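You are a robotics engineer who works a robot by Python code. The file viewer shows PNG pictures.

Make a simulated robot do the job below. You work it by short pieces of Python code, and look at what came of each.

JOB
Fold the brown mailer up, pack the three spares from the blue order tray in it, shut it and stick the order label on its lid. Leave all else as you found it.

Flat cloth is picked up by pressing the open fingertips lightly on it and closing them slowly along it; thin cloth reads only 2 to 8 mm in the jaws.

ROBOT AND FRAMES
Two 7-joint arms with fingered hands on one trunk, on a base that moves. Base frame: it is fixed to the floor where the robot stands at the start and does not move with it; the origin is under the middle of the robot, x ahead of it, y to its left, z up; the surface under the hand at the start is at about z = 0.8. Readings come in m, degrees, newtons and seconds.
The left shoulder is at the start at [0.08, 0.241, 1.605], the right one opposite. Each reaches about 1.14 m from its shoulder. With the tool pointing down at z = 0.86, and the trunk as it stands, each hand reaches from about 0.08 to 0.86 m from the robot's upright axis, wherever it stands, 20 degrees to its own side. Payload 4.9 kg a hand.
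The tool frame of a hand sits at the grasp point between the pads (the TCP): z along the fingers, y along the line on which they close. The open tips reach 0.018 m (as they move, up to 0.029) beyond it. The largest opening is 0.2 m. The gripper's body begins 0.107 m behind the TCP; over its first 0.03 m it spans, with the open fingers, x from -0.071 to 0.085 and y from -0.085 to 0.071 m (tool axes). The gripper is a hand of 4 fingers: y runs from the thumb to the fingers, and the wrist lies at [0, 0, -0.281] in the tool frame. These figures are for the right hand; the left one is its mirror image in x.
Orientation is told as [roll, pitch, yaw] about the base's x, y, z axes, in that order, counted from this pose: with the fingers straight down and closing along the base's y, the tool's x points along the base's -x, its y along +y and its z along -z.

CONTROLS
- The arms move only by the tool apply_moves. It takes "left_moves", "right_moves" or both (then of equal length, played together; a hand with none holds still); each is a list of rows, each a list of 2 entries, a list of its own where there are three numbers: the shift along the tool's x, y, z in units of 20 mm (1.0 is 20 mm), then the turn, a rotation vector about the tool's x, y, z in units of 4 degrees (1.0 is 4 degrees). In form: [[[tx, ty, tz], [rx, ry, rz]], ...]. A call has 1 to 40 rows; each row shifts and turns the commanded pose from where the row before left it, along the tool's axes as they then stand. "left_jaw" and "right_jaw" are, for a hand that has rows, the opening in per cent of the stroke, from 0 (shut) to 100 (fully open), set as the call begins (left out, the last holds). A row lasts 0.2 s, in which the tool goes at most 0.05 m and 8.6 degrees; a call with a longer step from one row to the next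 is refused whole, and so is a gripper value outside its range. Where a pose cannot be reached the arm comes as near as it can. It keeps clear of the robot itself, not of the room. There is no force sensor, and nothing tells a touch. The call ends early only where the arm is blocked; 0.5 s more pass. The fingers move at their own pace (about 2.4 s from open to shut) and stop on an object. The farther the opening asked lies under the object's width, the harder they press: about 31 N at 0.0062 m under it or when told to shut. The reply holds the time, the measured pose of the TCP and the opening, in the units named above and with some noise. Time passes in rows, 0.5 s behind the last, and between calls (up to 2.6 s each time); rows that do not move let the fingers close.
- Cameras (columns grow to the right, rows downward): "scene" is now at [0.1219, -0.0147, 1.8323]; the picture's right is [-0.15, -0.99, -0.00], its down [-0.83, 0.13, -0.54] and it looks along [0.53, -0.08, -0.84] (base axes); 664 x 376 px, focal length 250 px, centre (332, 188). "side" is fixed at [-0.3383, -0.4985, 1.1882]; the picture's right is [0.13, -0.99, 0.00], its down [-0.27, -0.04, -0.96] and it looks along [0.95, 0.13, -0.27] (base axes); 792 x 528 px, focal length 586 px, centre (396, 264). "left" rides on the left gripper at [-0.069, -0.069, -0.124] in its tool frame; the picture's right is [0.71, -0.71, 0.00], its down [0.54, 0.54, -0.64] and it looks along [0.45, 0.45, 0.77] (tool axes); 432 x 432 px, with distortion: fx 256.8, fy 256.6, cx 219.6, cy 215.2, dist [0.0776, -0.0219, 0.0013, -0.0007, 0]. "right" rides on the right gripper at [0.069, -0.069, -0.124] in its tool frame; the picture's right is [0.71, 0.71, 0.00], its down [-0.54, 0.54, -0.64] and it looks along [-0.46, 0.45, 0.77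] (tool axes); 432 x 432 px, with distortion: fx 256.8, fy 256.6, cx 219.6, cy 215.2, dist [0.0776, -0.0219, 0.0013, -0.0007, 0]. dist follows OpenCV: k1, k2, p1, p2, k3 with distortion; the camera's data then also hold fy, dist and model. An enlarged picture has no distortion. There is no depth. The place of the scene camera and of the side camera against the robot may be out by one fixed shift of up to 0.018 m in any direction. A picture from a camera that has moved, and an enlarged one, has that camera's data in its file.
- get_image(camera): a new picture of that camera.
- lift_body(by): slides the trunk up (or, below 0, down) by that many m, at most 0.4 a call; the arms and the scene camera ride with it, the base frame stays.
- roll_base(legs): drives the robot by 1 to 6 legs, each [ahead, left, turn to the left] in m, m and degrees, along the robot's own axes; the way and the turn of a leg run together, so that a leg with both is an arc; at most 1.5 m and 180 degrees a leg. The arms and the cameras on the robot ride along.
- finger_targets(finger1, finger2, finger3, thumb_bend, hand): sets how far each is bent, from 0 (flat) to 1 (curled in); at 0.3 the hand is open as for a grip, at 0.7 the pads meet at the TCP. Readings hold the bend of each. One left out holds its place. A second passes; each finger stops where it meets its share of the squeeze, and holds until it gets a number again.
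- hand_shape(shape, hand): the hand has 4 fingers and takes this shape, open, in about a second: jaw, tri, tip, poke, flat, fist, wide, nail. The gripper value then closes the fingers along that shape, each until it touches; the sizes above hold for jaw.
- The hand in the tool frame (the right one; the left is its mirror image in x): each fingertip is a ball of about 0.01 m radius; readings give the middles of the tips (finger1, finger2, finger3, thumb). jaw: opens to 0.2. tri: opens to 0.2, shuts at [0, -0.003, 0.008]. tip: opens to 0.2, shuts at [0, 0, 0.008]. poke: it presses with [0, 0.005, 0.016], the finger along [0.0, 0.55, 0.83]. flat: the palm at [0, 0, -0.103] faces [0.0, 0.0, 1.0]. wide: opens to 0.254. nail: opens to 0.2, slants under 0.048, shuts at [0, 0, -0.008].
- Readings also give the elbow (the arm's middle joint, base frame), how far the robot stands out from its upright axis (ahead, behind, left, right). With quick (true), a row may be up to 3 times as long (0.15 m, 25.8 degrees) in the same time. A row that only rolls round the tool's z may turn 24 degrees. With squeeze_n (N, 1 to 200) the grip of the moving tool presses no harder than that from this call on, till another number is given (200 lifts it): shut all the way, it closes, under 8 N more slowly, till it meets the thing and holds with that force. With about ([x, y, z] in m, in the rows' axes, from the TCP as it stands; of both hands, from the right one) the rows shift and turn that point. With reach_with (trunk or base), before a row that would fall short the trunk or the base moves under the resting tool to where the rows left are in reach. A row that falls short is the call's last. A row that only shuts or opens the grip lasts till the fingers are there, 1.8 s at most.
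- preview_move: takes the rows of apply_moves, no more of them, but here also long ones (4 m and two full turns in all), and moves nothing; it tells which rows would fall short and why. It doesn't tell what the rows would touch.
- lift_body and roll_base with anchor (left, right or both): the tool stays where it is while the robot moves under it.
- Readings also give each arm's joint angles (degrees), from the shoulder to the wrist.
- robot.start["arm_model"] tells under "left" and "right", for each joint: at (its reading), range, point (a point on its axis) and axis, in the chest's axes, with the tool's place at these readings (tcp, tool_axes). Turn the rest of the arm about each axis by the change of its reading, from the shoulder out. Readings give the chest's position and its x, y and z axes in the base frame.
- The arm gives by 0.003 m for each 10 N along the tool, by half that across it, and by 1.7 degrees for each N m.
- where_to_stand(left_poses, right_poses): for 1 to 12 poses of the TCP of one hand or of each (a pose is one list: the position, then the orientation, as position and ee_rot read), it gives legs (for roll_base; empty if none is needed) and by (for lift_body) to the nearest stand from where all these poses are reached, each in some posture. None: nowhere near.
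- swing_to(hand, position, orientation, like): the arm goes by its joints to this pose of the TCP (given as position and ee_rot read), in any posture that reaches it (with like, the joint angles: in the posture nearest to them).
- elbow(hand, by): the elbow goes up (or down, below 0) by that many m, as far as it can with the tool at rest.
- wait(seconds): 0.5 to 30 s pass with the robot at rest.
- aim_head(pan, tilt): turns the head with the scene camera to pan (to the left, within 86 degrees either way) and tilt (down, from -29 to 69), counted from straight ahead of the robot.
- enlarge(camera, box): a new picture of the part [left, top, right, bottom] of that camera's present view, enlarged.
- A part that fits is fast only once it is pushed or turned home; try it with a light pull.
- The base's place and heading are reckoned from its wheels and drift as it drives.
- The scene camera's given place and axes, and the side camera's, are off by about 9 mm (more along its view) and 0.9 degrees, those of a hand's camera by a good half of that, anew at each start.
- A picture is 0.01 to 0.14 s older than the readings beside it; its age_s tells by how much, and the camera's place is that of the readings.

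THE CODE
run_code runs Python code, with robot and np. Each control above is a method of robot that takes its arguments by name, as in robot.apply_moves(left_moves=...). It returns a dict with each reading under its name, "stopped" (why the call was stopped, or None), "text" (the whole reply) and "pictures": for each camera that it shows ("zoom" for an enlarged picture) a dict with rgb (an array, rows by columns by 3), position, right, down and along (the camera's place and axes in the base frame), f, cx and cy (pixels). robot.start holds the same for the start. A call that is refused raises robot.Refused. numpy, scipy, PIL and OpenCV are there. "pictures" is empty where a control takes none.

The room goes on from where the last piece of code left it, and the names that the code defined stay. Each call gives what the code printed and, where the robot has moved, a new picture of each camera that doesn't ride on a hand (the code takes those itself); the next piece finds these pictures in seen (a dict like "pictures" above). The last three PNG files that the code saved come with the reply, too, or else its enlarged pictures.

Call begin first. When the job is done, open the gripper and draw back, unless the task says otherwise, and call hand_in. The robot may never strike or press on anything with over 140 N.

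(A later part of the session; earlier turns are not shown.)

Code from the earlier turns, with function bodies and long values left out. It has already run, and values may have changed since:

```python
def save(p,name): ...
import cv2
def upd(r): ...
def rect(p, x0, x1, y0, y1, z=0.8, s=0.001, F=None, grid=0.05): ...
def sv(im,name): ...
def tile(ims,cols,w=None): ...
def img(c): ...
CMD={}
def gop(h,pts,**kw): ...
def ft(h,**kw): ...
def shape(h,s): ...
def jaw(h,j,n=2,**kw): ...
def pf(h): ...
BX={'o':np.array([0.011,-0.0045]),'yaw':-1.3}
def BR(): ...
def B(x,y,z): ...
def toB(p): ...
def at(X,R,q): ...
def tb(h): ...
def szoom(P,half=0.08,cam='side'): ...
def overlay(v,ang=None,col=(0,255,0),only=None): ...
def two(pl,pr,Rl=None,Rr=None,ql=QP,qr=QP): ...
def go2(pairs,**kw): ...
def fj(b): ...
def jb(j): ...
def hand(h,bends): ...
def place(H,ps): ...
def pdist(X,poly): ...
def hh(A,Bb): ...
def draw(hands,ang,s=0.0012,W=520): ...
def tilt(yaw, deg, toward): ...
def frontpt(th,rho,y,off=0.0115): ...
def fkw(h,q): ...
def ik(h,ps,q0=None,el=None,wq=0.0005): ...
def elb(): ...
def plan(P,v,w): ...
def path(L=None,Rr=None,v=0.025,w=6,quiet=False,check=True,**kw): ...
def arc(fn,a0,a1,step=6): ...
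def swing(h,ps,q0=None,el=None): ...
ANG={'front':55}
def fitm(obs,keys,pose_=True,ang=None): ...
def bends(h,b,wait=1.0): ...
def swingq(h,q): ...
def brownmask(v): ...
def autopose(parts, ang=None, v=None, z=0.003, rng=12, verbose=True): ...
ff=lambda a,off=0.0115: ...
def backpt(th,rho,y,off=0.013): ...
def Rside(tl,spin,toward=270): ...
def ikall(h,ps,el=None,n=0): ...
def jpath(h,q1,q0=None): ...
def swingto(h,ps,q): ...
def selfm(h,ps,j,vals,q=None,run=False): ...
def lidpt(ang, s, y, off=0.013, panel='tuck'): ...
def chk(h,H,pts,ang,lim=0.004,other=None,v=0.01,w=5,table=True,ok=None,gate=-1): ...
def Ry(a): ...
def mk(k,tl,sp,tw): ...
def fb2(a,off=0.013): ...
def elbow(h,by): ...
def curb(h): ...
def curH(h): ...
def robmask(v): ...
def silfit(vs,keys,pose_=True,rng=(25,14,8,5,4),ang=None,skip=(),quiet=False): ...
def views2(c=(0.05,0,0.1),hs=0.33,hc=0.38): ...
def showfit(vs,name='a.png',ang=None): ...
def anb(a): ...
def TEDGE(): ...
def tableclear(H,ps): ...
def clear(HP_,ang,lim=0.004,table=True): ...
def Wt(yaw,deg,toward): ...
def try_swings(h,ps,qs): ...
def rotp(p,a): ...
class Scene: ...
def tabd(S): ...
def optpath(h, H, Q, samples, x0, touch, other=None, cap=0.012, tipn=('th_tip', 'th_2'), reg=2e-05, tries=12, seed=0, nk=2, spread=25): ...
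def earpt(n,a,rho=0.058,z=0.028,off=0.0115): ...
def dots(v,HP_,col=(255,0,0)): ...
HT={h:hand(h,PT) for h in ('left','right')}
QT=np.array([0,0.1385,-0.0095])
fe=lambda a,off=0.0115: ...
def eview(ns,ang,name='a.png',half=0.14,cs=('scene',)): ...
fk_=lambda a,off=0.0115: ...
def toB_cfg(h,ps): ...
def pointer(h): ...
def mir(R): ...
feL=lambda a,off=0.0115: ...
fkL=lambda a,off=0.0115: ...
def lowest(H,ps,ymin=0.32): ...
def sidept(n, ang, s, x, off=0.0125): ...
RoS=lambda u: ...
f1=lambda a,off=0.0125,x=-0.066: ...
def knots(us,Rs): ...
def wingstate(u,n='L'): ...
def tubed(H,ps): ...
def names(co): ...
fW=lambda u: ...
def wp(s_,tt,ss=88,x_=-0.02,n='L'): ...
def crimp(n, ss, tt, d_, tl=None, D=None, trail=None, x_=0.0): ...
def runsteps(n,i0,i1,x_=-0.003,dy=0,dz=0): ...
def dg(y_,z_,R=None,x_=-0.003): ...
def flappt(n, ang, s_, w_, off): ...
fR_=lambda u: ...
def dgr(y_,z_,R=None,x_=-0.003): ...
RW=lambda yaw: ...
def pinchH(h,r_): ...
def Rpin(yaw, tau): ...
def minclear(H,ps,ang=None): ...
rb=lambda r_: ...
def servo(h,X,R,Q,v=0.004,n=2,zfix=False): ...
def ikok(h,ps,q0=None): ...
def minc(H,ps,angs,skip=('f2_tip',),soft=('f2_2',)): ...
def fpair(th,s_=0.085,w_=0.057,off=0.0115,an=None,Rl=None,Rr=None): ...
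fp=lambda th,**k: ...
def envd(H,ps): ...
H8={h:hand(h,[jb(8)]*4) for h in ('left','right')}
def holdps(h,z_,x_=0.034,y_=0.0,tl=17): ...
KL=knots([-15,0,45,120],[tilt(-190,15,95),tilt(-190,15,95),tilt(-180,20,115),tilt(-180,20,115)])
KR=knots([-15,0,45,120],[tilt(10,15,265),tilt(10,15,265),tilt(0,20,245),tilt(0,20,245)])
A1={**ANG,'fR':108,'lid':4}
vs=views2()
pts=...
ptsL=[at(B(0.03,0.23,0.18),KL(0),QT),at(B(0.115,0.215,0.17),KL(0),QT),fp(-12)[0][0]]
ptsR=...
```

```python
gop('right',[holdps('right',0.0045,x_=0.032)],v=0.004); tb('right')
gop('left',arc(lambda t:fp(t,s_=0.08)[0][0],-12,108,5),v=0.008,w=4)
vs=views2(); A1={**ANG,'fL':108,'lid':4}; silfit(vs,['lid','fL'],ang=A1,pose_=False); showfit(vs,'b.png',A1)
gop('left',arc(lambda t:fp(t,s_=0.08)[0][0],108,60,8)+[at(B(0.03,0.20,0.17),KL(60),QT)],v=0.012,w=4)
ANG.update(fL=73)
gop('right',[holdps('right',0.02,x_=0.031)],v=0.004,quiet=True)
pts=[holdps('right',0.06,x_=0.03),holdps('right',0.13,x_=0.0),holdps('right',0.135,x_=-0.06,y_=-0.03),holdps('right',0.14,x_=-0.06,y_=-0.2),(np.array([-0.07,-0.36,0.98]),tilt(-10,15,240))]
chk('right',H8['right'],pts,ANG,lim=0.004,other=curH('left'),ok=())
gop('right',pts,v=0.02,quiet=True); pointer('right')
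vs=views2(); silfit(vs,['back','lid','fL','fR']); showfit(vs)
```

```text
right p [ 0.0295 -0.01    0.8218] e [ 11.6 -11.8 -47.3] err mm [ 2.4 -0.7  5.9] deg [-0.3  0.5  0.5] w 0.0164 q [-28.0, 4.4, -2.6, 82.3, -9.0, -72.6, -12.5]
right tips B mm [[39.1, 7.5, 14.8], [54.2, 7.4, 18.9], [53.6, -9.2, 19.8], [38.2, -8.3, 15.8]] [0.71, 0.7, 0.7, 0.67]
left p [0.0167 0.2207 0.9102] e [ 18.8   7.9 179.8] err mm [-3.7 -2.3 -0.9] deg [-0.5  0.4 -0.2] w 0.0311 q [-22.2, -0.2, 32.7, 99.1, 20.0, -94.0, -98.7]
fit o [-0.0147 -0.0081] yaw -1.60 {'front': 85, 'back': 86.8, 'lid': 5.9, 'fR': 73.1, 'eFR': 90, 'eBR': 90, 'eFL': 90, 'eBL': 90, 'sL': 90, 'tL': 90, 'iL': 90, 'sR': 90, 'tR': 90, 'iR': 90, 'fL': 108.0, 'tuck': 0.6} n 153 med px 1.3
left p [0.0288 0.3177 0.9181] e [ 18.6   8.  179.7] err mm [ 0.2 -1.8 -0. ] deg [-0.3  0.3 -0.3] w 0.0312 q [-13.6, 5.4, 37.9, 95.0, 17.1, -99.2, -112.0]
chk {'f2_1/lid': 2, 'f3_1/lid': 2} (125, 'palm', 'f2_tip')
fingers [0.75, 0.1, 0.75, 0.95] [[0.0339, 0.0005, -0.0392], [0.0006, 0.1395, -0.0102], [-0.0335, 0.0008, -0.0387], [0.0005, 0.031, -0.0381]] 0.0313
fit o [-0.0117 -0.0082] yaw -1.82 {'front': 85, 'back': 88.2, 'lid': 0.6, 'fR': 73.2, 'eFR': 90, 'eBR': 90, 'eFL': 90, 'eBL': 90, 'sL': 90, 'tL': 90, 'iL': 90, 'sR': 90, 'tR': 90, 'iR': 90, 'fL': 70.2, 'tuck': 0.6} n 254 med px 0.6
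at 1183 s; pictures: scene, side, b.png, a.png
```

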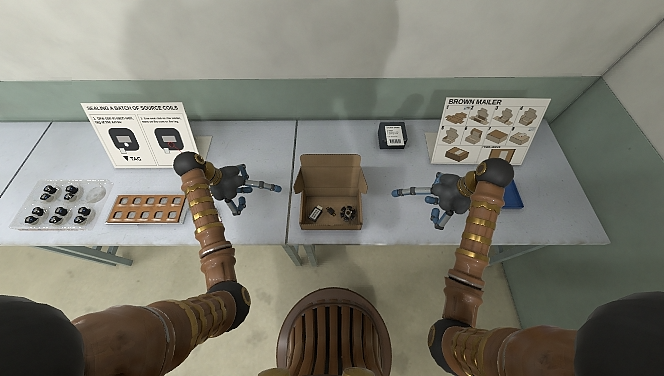

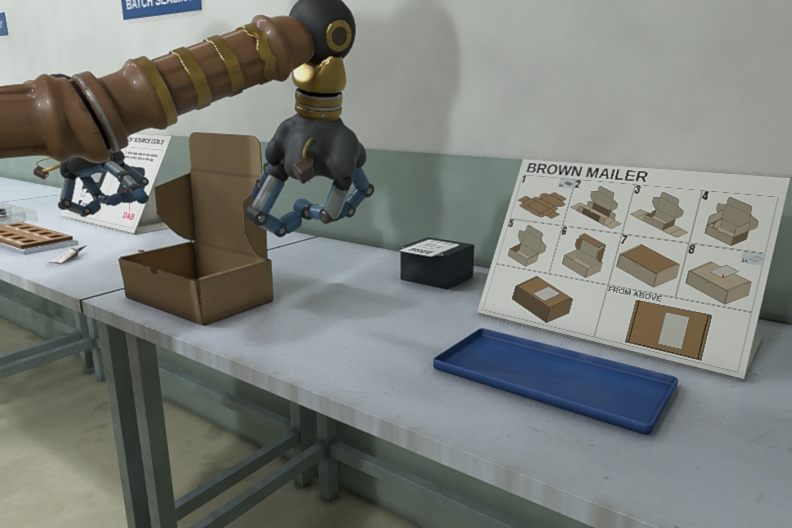

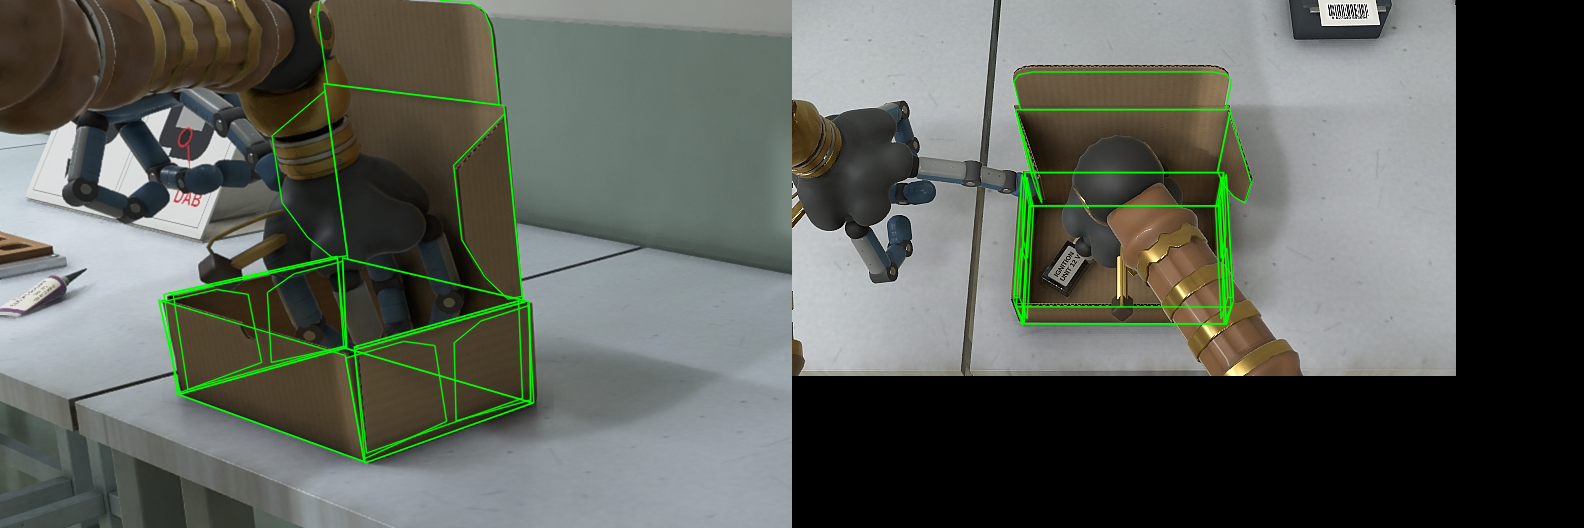

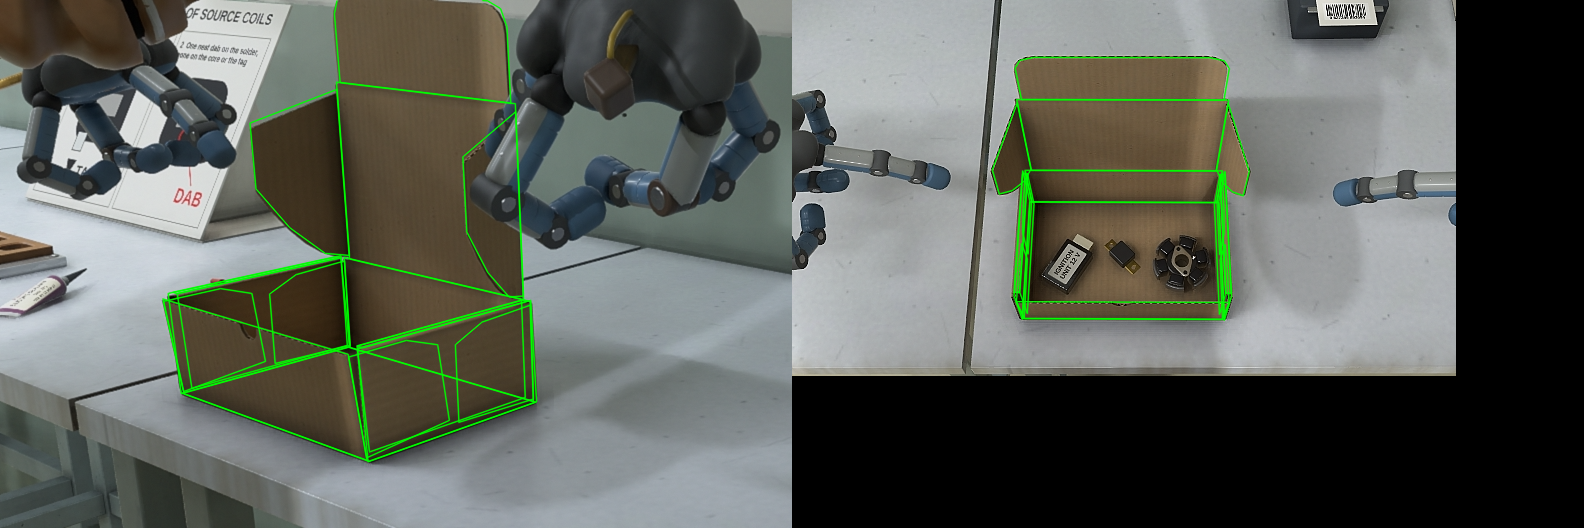

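```python
RFl=tilt(-180,18,110); RFr=tilt(0,18,250)
def lidpair(al,th=95,s_=0.118,w_=0.035):
    an={**ANG,'back':89,'lid':al+1}
    return fpair(th,s_=s_,w_=w_,an=an,Rl=RFl,Rr=RFr)
for al in (-1,20,40,64):
    (pl,pr),an=lidpair(al); print(al,toB(pl[0]+pl[1]@QT).round(3),minc(HT['left'],pl,[an]),minc(HT['right'],pr,[an]),ikok('left',pl),ikok('right',pr),envd(HT['left'],pl)['tube'])
(pl,pr),_=lidpair(-1,th=70)
pre=((pl[0]+BR()@[0,0.03,0],pl[1]),(pr[0]+BR()@[0,-0.03,0],pr[1]))
chk('left',HT['left'],[pre[0]],ANG,ok=()); chk('right',HT['right'],[pre[1]],ANG,ok=())
go2([pre],v=0.02,quiet=True); go2([lidpair(-1,th=t)[0] for t in (70,80,88,95)],v=0.005); tb('left'); tb('right')
go2(arc(lambda a:lidpair(a)[0],-1,25,3),v=0.007)
vs=views2(); A1=lidpair(25)[1]; silfit(vs,['lid'],ang=A1); showfit(vs,'a.png',A1)
```

```text
-1 [0.045 0.118 0.201] (9, 'f2_2/fL') (9, 'f2_2/fR') (np.True_, 13, array([ -20.,    6.,   33.,   99.,   15., -102., -101.])) (np.True_, 14, array([ -20.,    5.,   33.,  100.,   16., -101.,  -98.])) 0.192
20 [0.004 0.118 0.181] (8, 'f2_2/fL') (8, 'f2_2/fR') (np.True_, 16, array([-20.,   0.,  32., 102.,  18., -99., -99.])) (np.True_, 17, array([-22.,  -1.,  32., 103.,  19., -98., -96.])) 0.183
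40 [-0.025  0.118  0.15 ] (8, 'f2_2/fL') (8, 'f2_2/fR') (np.True_, 20, array([-19.,  -4.,  30., 102.,  20., -95., -99.])) (np.True_, 21, array([-22.,  -6.,  30., 103.,  21., -94., -96.])) 0.154
64 [-0.043  0.118  0.102] (8, 'f2_2/fL') (8, 'f2_2/fR') (np.True_, 27, array([ -19.,   -7.,   28.,   98.,   21.,  -88., -100.])) (np.True_, 28, array([-21.,  -9.,  29.,  99.,  22., -87., -97.])) 0.123
chk {} 
chk {} 
left p [0.0421 0.2374 0.9515] e [ 17.4   6.1 179.3] err mm [-1.9 -0.8 -0.3] deg [-0.4 -0.   0.2] w 0.0312 q [-23.8, 5.8, 37.8, 99.7, 15.2, -102.2, -101.0]
right p [ 0.0311 -0.2576  0.9509] e [17.2 -6.1 -2.8] err mm [ 2.9  0.2 -0.9] deg [ 0.2 -0.  -0. ] w 0.0313 q [-20.2, 4.5, 32.5, 100.9, 16.1, -101.3, -97.8]
left tips B mm [[8.1, 257.9, 184.8], [34.6, 117.5, 200.9], [76.2, 258.8, 192.4], [41.5, 228.6, 196.8]] [0.75, 0.09, 0.75, 0.96]
right tips B mm [[12.8, -258.3, 184.7], [49.0, -118.3, 200.5], [79.9, -259.0, 191.5], [45.7, -229.4, 196.2]] [0.75, 0.11, 0.75, 0.96]
left p [-0.0069  0.2387  0.9258] e [ 17.5   6.  179.2] err mm [-2.3 -1.1  0.8] deg [-0.5  0.1  0.1] w 0.0312 q [-25.0, -2.3, 36.2, 103.4, 19.8, -98.3, -98.3]
right p [-0.0179 -0.2569  0.9258] e [17.1 -6.1 -2.9] err mm [ 2.5 -0.6  0.8] deg [ 0.1 -0.  -0.2] w 0.0313 q [-21.2, -3.1, 30.9, 104.5, 19.5, -97.5, -95.4]
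fit o [-0.012  -0.0081] yaw -1.90 {'front': 85, 'back': 89, 'lid': 19.5, 'fR': 95, 'eFR': 90, 'eBR': 90, 'eFL': 90, 'eBL': 90, 'sL': 90, 'tL': 90, 'iL': 90, 'sR': 90, 'tR': 90, 'iR': 90, 'fL': 95, 'tuck': 0.6} n 158 med px 0.4
at 1191 s; pictures: scene, side, a.png
```

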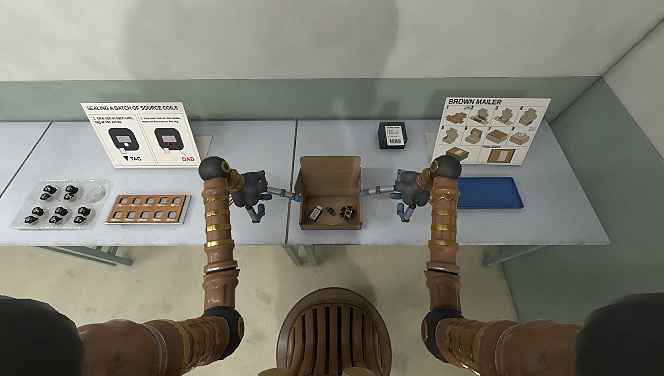

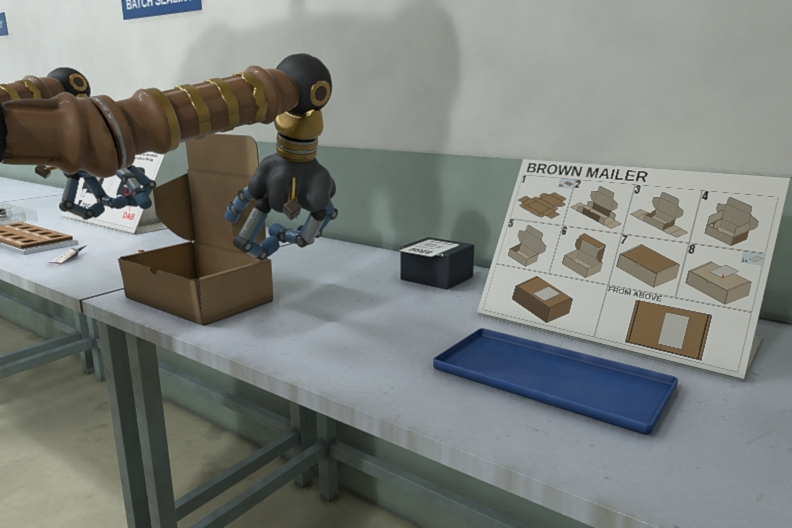

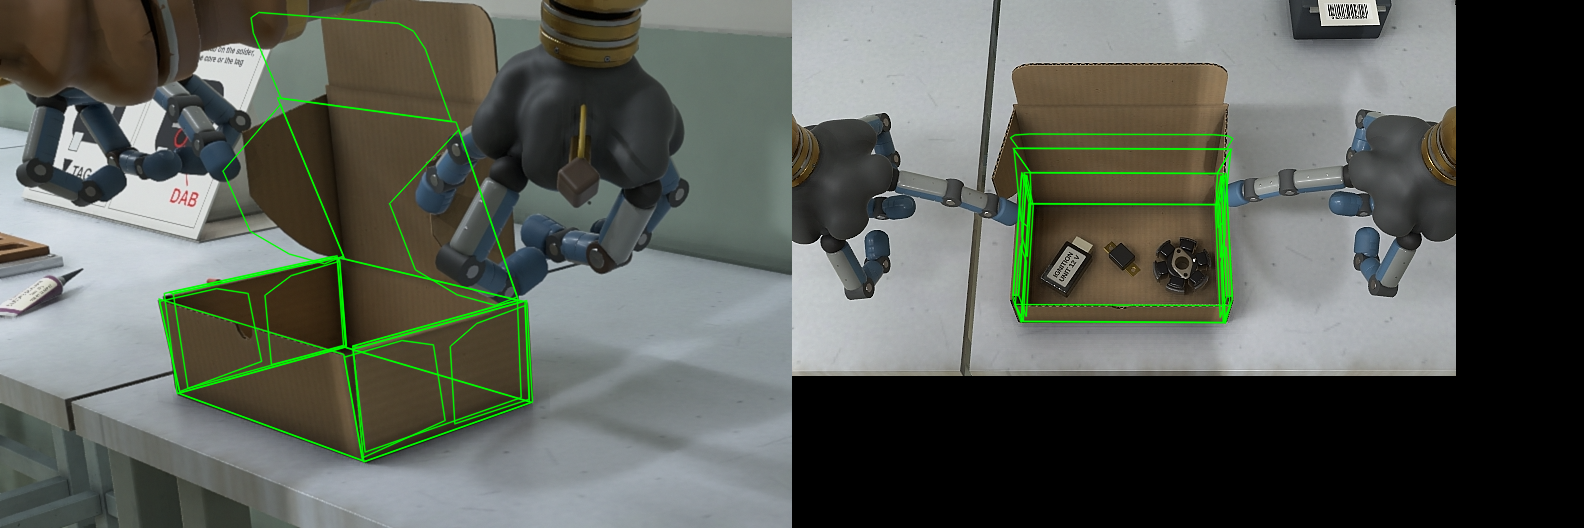

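```python
pl,Rl=CMD['left']; pr,Rr_=CMD['right']
go2([((pl+[-0.012,0.02,0],Rl),(pr+[-0.003,-0.03,0],Rr_)),((pl+[-0.02,0.09,0],Rl),(pr+[-0.02,-0.1,0],Rr_))],v=0.012)
pf('left'); pf('right')
ft('left',finger2=0.15); upd(robot.wait(seconds=0.5)); ft('left',finger2=0.1); upd(robot.wait(seconds=0.5)); pf('left')
vs=views2(); silfit(vs,['back','lid','fL','fR'])
v=szoom(B(0,0,0.02),0.17,'scene'); sv(tile([v,rect(v,-0.08,0.08,-0.12,0.12,z=0.02,s=0.0004,F=(B(0,0,0),BR()),grid=0.02)],2),'b.png')
out=[]
for yaw in (-195,-180,-165,-150,-135):
  for tl in (22,30,38):
    for tw in (250,270,290):
        R=tilt(yaw,tl,tw); pp=[at(B(-0.045,-0.095,0.016),R,QT),at(B(-0.025,-0.088,0.016),R,QT),at(B(-0.045,-0.095,0.11),R,QT)]
        m=min(minclear(HT['left'],p) for p in pp)
        if m[0]>2: out.append((m,yaw,tl,tw,[ikok('left',p)[:2] for p in (pp[0],pp[2])]))
out.sort(key=lambda o:-o[0][0])
for o in out[:20]: print(o)
```

```text
left p [-0.0283  0.3276  0.9242] e [ 17.5   5.9 179.3] err mm [-3.7 -2.2 -0.8] deg [-0.5  0.2  0.2] w 0.0312 q [-18.6, -1.1, 42.1, 102.2, 19.7, -102.1, -110.3]
right p [-0.0394 -0.3545  0.9254] e [17.1 -6.2 -2.8] err mm [1.  1.8 0.4] deg [ 0.1 -0.1 -0.1] w 0.0313 q [-14.1, -1.4, 37.6, 102.8, 19.5, -101.6, -108.7]
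fingers [0.75, 0.02, 0.75, 0.95] [[-0.0339, 0.0002, -0.0388], [-0.0147, 0.1396, -0.0112], [0.0347, 0.0008, -0.039], [0.0001, 0.0313, -0.0379]] 0.0312
fingers [0.75, 0.1, 0.75, 0.95] [[0.0339, 0.0005, -0.0392], [-0.0029, 0.1395, -0.0096], [-0.0335, 0.0008, -0.0387], [0.0005, 0.031, -0.0381]] 0.0313
fingers [0.75, 0.1, 0.75, 0.96] [[-0.0339, 0.0002, -0.0388], [-0.0003, 0.1386, -0.01], [0.0347, 0.0008, -0.039], [0.0001, 0.0313, -0.0379]] 0.0312
fit o [-0.0119 -0.0074] yaw -2.00 {'front': 85, 'back': 89.5, 'lid': 0.2, 'fR': 73.6, 'eFR': 90, 'eBR': 90, 'eFL': 90, 'eBL': 90, 'sL': 90, 'tL': 90, 'iL': 90, 'sR': 90, 'tR': 90, 'iR': 90, 'fL': 72.9, 'tuck': 0.6} n 250 med px 0.6
at 1196 s; pictures: scene, side, b.png
```

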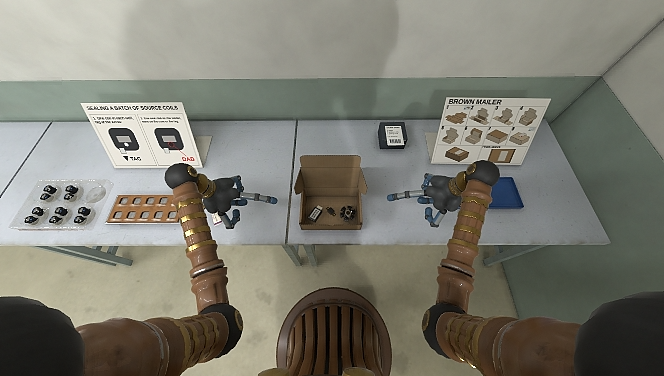

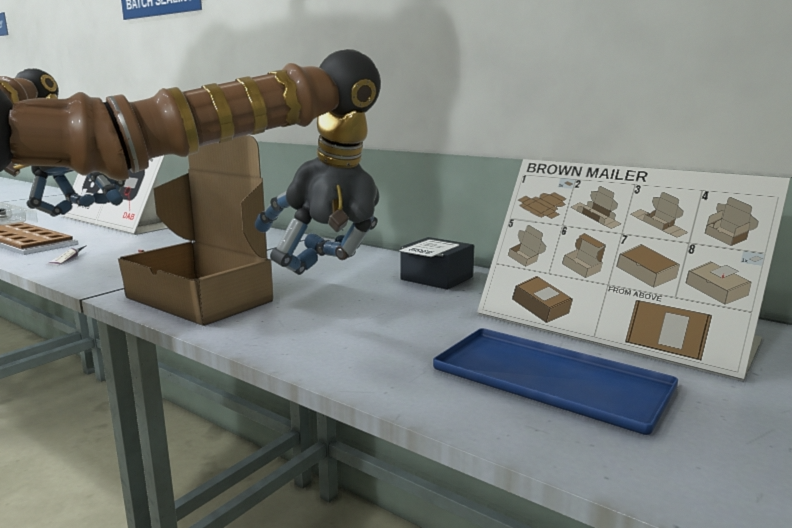

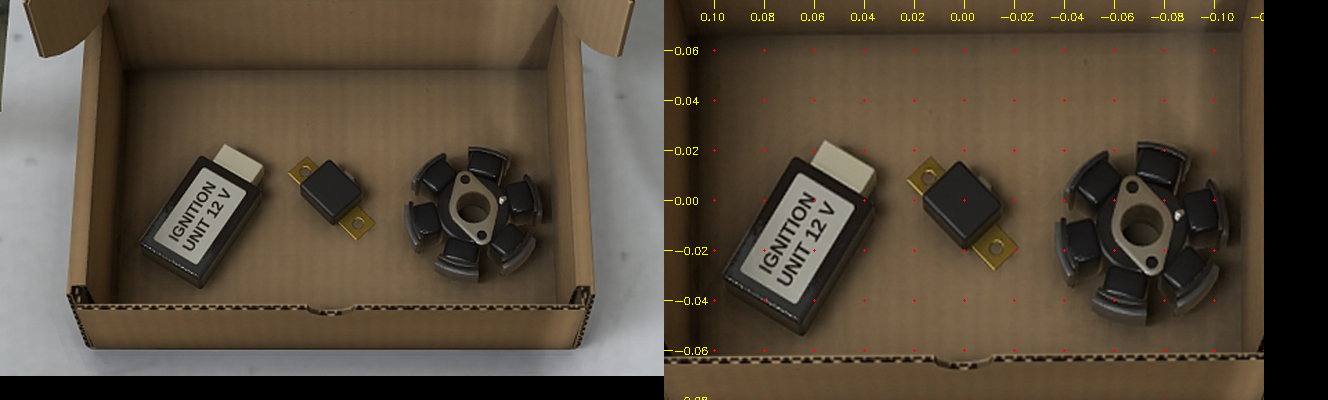

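```python
out=[]
for h in ('left','right'):
 for (a_,b_) in (((-0.048,-0.097),(-0.03,-0.085)),((0.03,-0.097),(0.014,-0.085))):
  for fd in (-110,-90,-70,-50,-30,-10,10):   # direction in which the finger points
   for tl in (20,30,40,50):
    for dt in (-30,0,30):
        R=tilt(fd-90,tl,fd+dt); pp=[at(B(*a_,0.016),R,QT),at(B(*b_,0.016),R,QT)]
        m=min(minclear(HT[h],p) for p in pp)
        if m[0]>-3: out.append((m,h,a_,fd,tl,dt,ikok(h,pp[0])))
out.sort(key=lambda o:-o[0][0])
for o in out[:30]: print(o)
```

```text
((6, 'f2_2/iR'), 'left', (-0.048, -0.097), 10, 30, 30, (np.True_, 16, array([-51.,   2.,  18.,  88.,  28., -99.,  44.])))
((6, 'f2_tip/iR'), 'left', (-0.048, -0.097), 10, 40, 30, (np.True_, 10, array([ -52.,    5.,   26.,   83.,   34., -105.,   39.])))
((6, 'f2_2/iR'), 'right', (-0.048, -0.097), 10, 30, 30, (np.True_, 6, array([  74.,  -25.,  -76.,   90.,  -42., -109.,   -8.])))
((6, 'f2_tip/iR'), 'right', (-0.048, -0.097), 10, 40, 30, (np.True_, 8, array([  89.,  -35.,  -80.,   81.,  -62., -107.,  -13.])))
((5, 'f2_2/iR'), 'left', (-0.048, -0.097), -10, 20, 30, (np.True_, 14, array([ -50.,    1.,   14.,   89.,   16., -101.,   27.])))
((5, 'f2_tip/iR'), 'left', (-0.048, -0.097), -10, 30, 30, (np.True_, 6, array([ -53.,    5.,   24.,   84.,   21., -109.,   22.])))
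((5, 'f2_2/iR'), 'right', (-0.048, -0.097), -10, 20, 30, (np.True_, 5, array([ -35.,   -4.,    5.,   94.,    4., -110.,   41.])))
((5, 'f2_tip/iR'), 'right', (-0.048, -0.097), -10, 30, 30, (np.True_, 2, array([  43.,   18.,  -91.,   87.,   33., -113.,   61.])))
((4, 'f2_1/iR'), 'left', (-0.048, -0.097), -10, 20, 0, (np.True_, 7, array([ -59.,    6.,   20.,   85.,    8., -108.,   30.])))
((4, 'f2_0/tR'), 'left', (-0.048, -0.097), 10, 30, 0, (np.True_, 4, array([ -68.,   14.,   39.,   78.,   11., -111.,   43.])))
((4, 'f2_1/iR'), 'right', (-0.048, -0.097), -10, 20, 0, (np.True_, 7, array([ -28.,   -6.,    4.,   98.,   12., -108.,   36.])))
((4, 'f2_0/tR'), 'right', (-0.048, -0.097), 10, 30, 0, (np.False_, 2, array([-105.,  -15.,   70.,   95.,   29., -113.,   29.])))
((3, 'f2_2/iR'), 'left', (-0.048, -0.097), -30, 20, 0, (np.True_, 5, array([ -56.,    5.,   18.,   85.,    1., -110.,    7.])))
((3, 'f2_1/iR'), 'left', (-0.048, -0.097), -10, 30, 0, (np.True_, 2, array([ -10.,   14.,  -36.,   77.,   26., -113.,   38.])))
((3, 'wrist/tuck'), 'left', (-0.048, -0.097), -10, 40, 30, (np.True_, 2, array([ -19.,   10.,  -10.,   77.,   33., -113.,   23.])))
((3, 'f2_0/front'), 'left', (-0.048, -0.097), 10, 20, 30, (np.True_, 21, array([-51.,   1.,  12.,  90.,  20., -94.,  49.])))
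((3, 'f2_2/iR'), 'right', (-0.048, -0.097), -30, 20, 0, (np.True_, 12, array([ -29.,   -5.,    5.,   96.,   17., -103.,   57.])))
((3, 'f2_1/iR'), 'right', (-0.048, -0.097), -10, 30, 0, (np.False_, 2, array([-105.,   -8.,   77.,   93.,   28., -113.,   43.])))
((3, 'wrist/tuck'), 'right', (-0.048, -0.097), -10, 40, 30, (np.True_, 2, array([  28.,   29.,  -87.,   77.,   53., -113.,   67.])))
((3, 'f2_0/front'), 'right', (-0.048, -0.097), 10, 20, 30, (np.True_, 5, array([ -31.,   -7.,    3.,   97.,   -3., -110.,   19.])))
((2, 'f2_0/tR'), 'left', (-0.048, -0.097), 10, 20, 0, (np.True_, 12, array([ -62.,    7.,   23.,   83.,   12., -103.,   50.])))
((2, 'f2_0/tR'), 'right', (-0.048, -0.097), 10, 20, 0, (np.True_, 4, array([ -28.,   -7.,    6.,   98.,    5., -111.,   14.])))
((1, 'f2_2/iR'), 'left', (-0.048, -0.097), -30, 30, 0, (np.True_, 2, array([   9.,   22.,  -67.,   77.,   33., -113.,   27.])))
((1, 'wrist/tuck'), 'left', (-0.048, -0.097), 10, 50, 30, (np.True_, 4, array([ -55.,   10.,   39.,   77.,   37., -111.,   33.])))
((1, 'f2_2/iR'), 'right', (-0.048, -0.097), -30, 30, 0, (np.True_, 5, array([ -34.,   -1.,   15.,   92.,   24., -110.,   54.])))
((1, 'wrist/tuck'), 'right', (-0.048, -0.097), 10, 50, 30, (np.True_, 6, array([ 101.,  -40.,  -83.,   69.,  -74., -109.,  -11.])))
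((0, 'f2_1/iR'), 'left', (-0.048, -0.097), -30, 20, -30, (np.True_, 6, array([ -58.,    5.,   14.,   85.,   -7., -109.,   13.])))
((0, 'f2_1/iR'), 'right', (-0.048, -0.097), -30, 20, -30, (np.True_, 22, array([-16., -11.,  -4., 101.,  19., -93.,  52.])))
((-1, 'f2_2/iR'), 'left', (-0.048, -0.097), -50, 30, 0, (np.True_, 2, array([ -85.,   20.,   63.,   77.,  -32., -113.,  -30.])))
((-1, 'f2_1/tR'), 'left', (-0.048, -0.097), -30, 40, 0, (np.True_, 2, array([   1.,   33.,  -73.,   65.,   53., -113.,   32.])))
at 1196 s; pictures: none, as the robot has not moved
```

```python
Rz_=tilt(-100,24,20)
gop('right',[(CMD['right'][0]+[0.02,-0.05,0.03],CMD['right'][1])],quiet=True)
pts=[at(B(-0.08,0.15,0.14),tilt(-130,5,60),QT),at(B(-0.06,-0.02,0.115),tilt(-100,12,40),QT),at(B(-0.052,-0.096,0.10),tilt(-100,15,30),QT),at(B(-0.052,-0.096,0.06),Rz_,QT),at(B(-0.052,-0.096,0.0175),Rz_,QT)]
push=[at(B(-0.031,-0.084,0.0175),Rz_,QT)]
chk('left',HT['left'],pts+push,ANG,lim=0.008,other=curH('right'),ok=()); print([ikok('left',p)[:2] for p in pts])
gop('left',pts[:3],v=0.02); elb(); gop('left',pts[3:],v=0.01,w=4); tb('left')
gop('left',push,v=0.004); tb('left')
gop('left',[at(B(-0.04,-0.088,0.02),Rz_,QT)]+pts[3::-1],v=0.015)
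vs=views2(); silfit(vs,['lid'])
v=szoom(B(0,0,0.02),0.17,'scene'); sv(tile([v,rect(v,-0.08,0.08,-0.12,0.12,z=0.02,s=0.0004,F=(B(0,0,0),BR()),grid=0.02)],2),'b.png')
```

```text
chk {'f2_2/tR': 7, 'f2_tip/tR': 7, 'f2_2/iR': 7, 'f2_tip/iR': 6, 'f2_tip/floor': 5, 'f2_0/front': 8, 'f2_tip/table': 8} (182, 'f2_1', 'f2_tip')
[(np.True_, 11), (np.True_, 9), (np.True_, 9), (np.True_, 5), (np.True_, 10)]
left p [-0.2044 -0.0741  0.9189] e [ -11.8   -9.7 -101.1] err mm [-2.7 -2.   0.6] deg [-0.1  0.2 -0.1] w 0.0312 q [-22.5, -3.8, -15.5, 105.0, 13.5, -106.8, 30.3]
left elbow W [-0.461  0.222  1.151]
right elbow W [-0.397 -0.262  1.158]
left p [-0.1994 -0.0731  0.8585] e [ -21.1  -11.9 -100.2] err mm [-2.9 -2.4  0.9] deg [-0.2  0.  -0.4] w 0.0311 q [-20.9, 1.2, -14.3, 89.4, 20.2, -104.3, 26.4]
left tips B mm [[-174.7, -99.7, 100.8], [-54.8, -99.8, 18.9], [-164.5, -33.4, 86.7], [-141.9, -73.3, 82.1]] [0.75, 0.1, 0.75, 0.96]
left p [-0.1796 -0.0624  0.8571] e [ -21.1  -11.9 -100.2] err mm [-4.5 -3.  -0.5] deg [-0.2  0.  -0.4] w 0.0311 q [-19.7, 2.5, -13.3, 87.8, 20.0, -104.7, 24.1]
left tips B mm [[-155.3, -88.4, 99.4], [-37.6, -88.2, 17.5], [-145.1, -22.0, 85.3], [-122.5, -62.0, 80.7]] [0.75, 0.11, 0.75, 0.96]
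left p [-0.1923  0.2368  0.9258] e [   1.    -5.2 -132.3] err mm [-2.2 -0.4 -2.6] deg [-0.3  0.1 -0.2] w 0.0312 q [-19.0, -22.8, 16.9, 122.6, 11.5, -102.8, -35.8]
fit o [-0.0089 -0.0054] yaw -1.45 {'front': 85, 'back': 89.5, 'lid': -0.0, 'fR': 73.6, 'eFR': 90, 'eBR': 90, 'eFL': 90, 'eBL': 90, 'sL': 90, 'tL': 90, 'iL': 90, 'sR': 90, 'tR': 90, 'iR': 90, 'fL': 72.9, 'tuck': 0.6} n 265 med px 0.7
at 1214 s; pictures: scene, side, b.png
```

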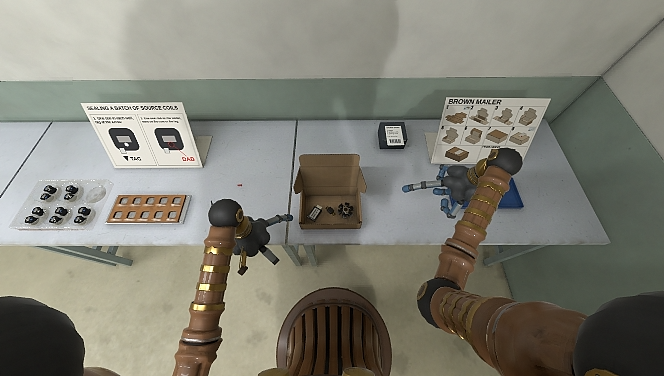

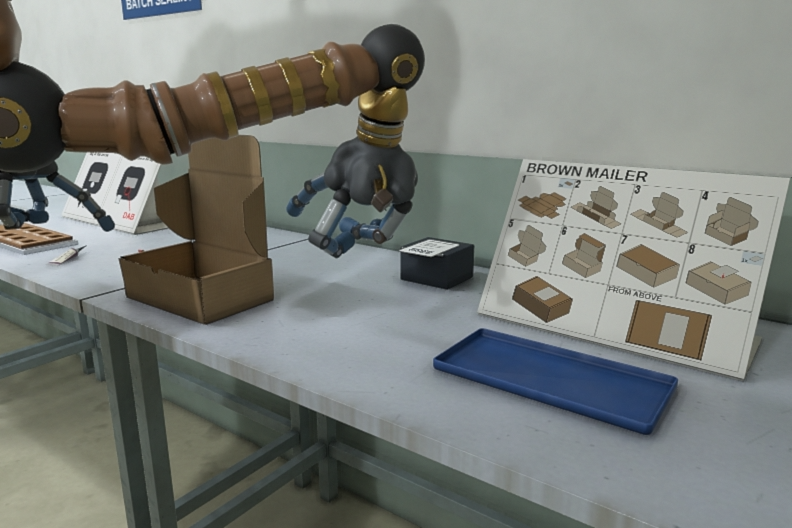

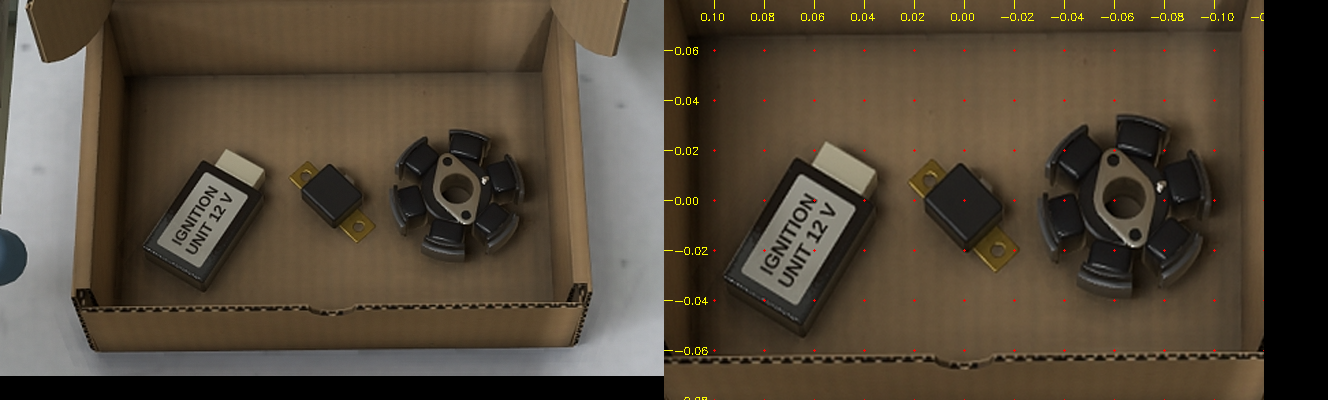

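```python
OL=knots([60,90,140],[tilt(-170,15,110),tilt(-165,15,115),tilt(-145,15,130)]); OR_=knots([60,90,140],[tilt(-10,15,250),tilt(-15,15,245),tilt(-35,15,230)])
def ob(th,w_=0.047,s_=0.078): return fpair(th,s_=s_,w_=w_,Rl=OL(th),Rr=OR_(th))
for th in (70,100,120,140):
    (pl,pr),an=ob(th); print(th,toB(pl[0]+pl[1]@QT).round(3),minc(HT['left'],pl,[an]),minc(HT['right'],pr,[an]),ikok('left',pl)[:2],ikok('right',pr)[:2],hh(place(HT['left'],pl),place(HT['right'],pr)))
(pl,pr),_=ob(70)
pre0=((pl[0]+BR()@[-0.06,0.05,0],pl[1]),(pr[0]+BR()@[0,-0.06,0],pr[1])); pre=((pl[0]+BR()@[0,0.03,0],pl[1]),(pr[0]+BR()@[0,-0.03,0],pr[1]))
chk('left',HT['left'],[pre0[0],pre[0]],ANG,ok=()); chk('right',HT['right'],[pre0[1],pre[1]],ANG,ok=())
go2([pre0,pre],v=0.02,quiet=True); go2([ob(70)[0]]+arc(lambda t:ob(t)[0],70,120,5),v=0.006,w=3); tb('left'); tb('right')
vs=views2((0.03,0,0.12),0.25,0.26); A1=ob(120)[1]; silfit(vs,['lid'],ang=A1); showfit(vs,'a.png',A1)
```

```text
70 [0.038 0.137 0.161] (8, 'f2_2/fL') (8, 'f2_2/fR') (np.True_, 17) (np.True_, 18) (253, 'f2_tip', 'f2_tip')
100 [0.03  0.113 0.161] (8, 'f2_2/fL') (8, 'f2_2/fR') (np.True_, 20) (np.True_, 20) (206, 'f2_tip', 'f2_tip')
120 [0.032 0.096 0.161] (8, 'f2_2/fL') (8, 'f2_2/fR') (np.True_, 22) (np.True_, 23) (172, 'f2_tip', 'f2_tip')
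140 [0.039 0.081 0.161] (8, 'f2_2/fL') (8, 'f2_2/fR') (np.True_, 24) (np.True_, 25) (142, 'f2_tip', 'f2_tip')
chk {} 
chk {} 
left p [-0.0332  0.2083  0.915 ] e [  15.4    1.7 -154.3] err mm [-2.8 -0.8 -1.1] deg [-0.5 -0.1 -0.1] w 0.0312 q [-25.6, -8.6, 27.7, 108.3, 17.1, -92.3, -63.2]
right p [-0.0396 -0.2188  0.9165] e [ 14.9  -1.7 -28.7] err mm [ 1.6 -0.3  0.4] deg [ 0.   0.1 -0. ] w 0.0313 q [-29.2, -9.0, 28.8, 108.8, 16.6, -91.7, -59.8]
left tips B mm [[-65.5, 206.0, 151.4], [28.6, 98.0, 159.3], [-4.2, 236.9, 153.8], [-21.6, 194.6, 159.8]] [0.75, 0.12, 0.75, 0.96]
right tips B mm [[-60.9, -206.6, 153.5], [36.7, -98.5, 160.6], [-0.8, -237.1, 155.1], [-17.7, -195.4, 161.3]] [0.75, 0.11, 0.75, 0.96]
fit o [-0.0091 -0.0062] yaw -0.38 {'front': 85, 'back': 89.5, 'lid': -2.3, 'fR': 120, 'eFR': 90, 'eBR': 90, 'eFL': 90, 'eBL': 90, 'sL': 90, 'tL': 90, 'iL': 90, 'sR': 90, 'tR': 90, 'iR': 90, 'fL': 120, 'tuck': 0.6} n 168 med px 0.8
at 1222 s; pictures: scene, side, a.png
```

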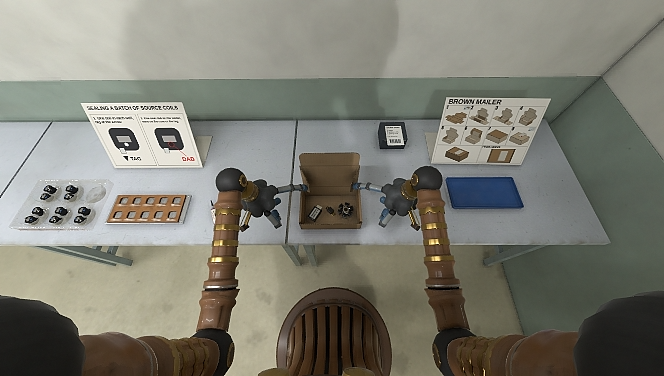

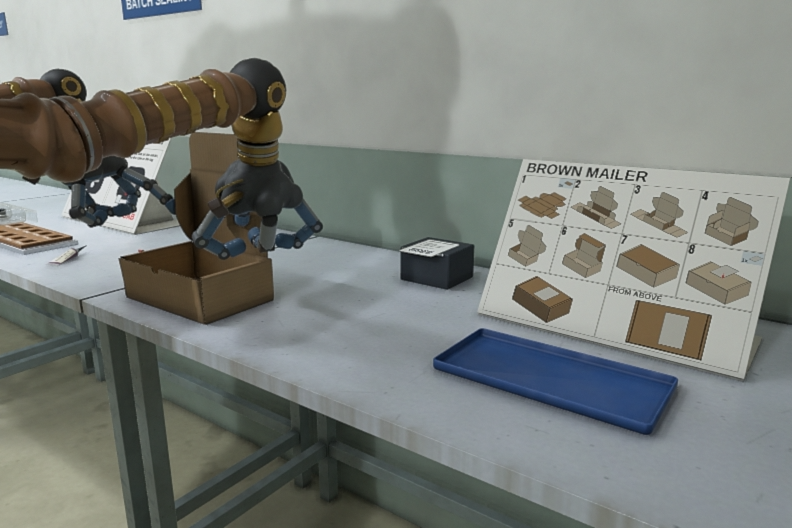

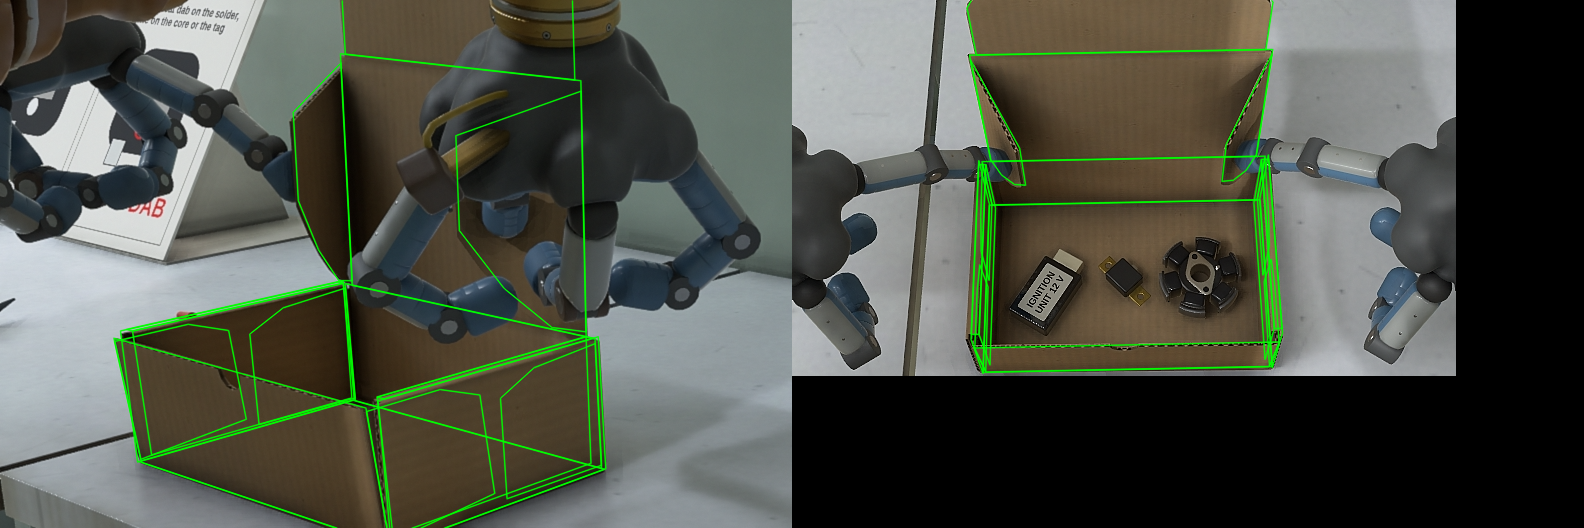

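```python
go2(arc(lambda t:ob(t)[0],120,140,4),v=0.005,w=3); tb('left'); tb('right')
vs=views2((0.03,0,0.12),0.25,0.26); A1=ob(140)[1]; silfit(vs,['lid'],ang=A1); showfit(vs,'b.png',A1)
go2(arc(lambda t:ob(t)[0],140,76,6),v=0.008,w=4,quiet=True)
pl,Rl=CMD['left']; pr,Rr_=CMD['right']; go2([((pl+[0,0.06,0],Rl),(pr+[0,-0.06,0],Rr_))],v=0.015,quiet=True)
ANG.update(fL=92,fR=92,lid=-1)
vs=views2((0.03,0,0.12),0.25,0.26); silfit(vs,['lid']); showfit(vs)
def flapang(n,v):
    # angle from the flap's upper slanted edge tip corner, by eye later
    return None
vF=szoom(B(0.04,0,0.15),0.16,'scene'); sv(cv2.resize(overlay(vF,ANG,only=['fL','fR']),None,fx=2,fy=2),'c.png')
```

```text
left p [-0.0424  0.1838  0.915 ] e [  15.2    0.8 -146.7] err mm [-1.1 -0.9 -0.9] deg [-0.5  0.3 -0.4] w 0.0312 q [-28.5, -11.0, 25.7, 110.4, 16.2, -90.1, -50.5]
right p [-0.0455 -0.1937  0.916 ] e [ 15.1  -1.  -36.5] err mm [2.3 0.2 0.1] deg [0.3 0.1 0.1] w 0.0313 q [-29.8, -10.4, 24.9, 110.1, 14.9, -89.8, -47.7]
left tips B mm [[-68.7, 179.0, 152.0], [37.1, 82.4, 158.9], [-11.4, 216.6, 153.3], [-23.7, 172.6, 159.8]] [0.75, 0.12, 0.75, 0.95]
right tips B mm [[-68.8, -175.3, 153.4], [44.3, -83.5, 160.5], [-14.1, -214.6, 154.2], [-24.4, -170.9, 160.8]] [0.75, 0.11, 0.75, 0.95]
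fit o [-0.002 -0.006] yaw 0.16 {'front': 85, 'back': 89.5, 'lid': -7.2, 'fR': 140, 'eFR': 90, 'eBR': 90, 'eFL': 90, 'eBL': 90, 'sL': 90, 'tL': 90, 'iL': 90, 'sR': 90, 'tR': 90, 'iR': 90, 'fL': 140, 'tuck': 0.6} n 171 med px 0.8
fit o [-0.0012 -0.0064] yaw -0.40 {'front': 85, 'back': 89.5, 'lid': -5.6, 'fR': 92, 'eFR': 90, 'eBR': 90, 'eFL': 90, 'eBL': 90, 'sL': 90, 'tL': 90, 'iL': 90, 'sR': 90, 'tR': 90, 'iR': 90, 'fL': 92, 'tuck': 0.6} n 198 med px 0.7
at 1230 s; pictures: scene, side, b.png, a.png, c.png
```

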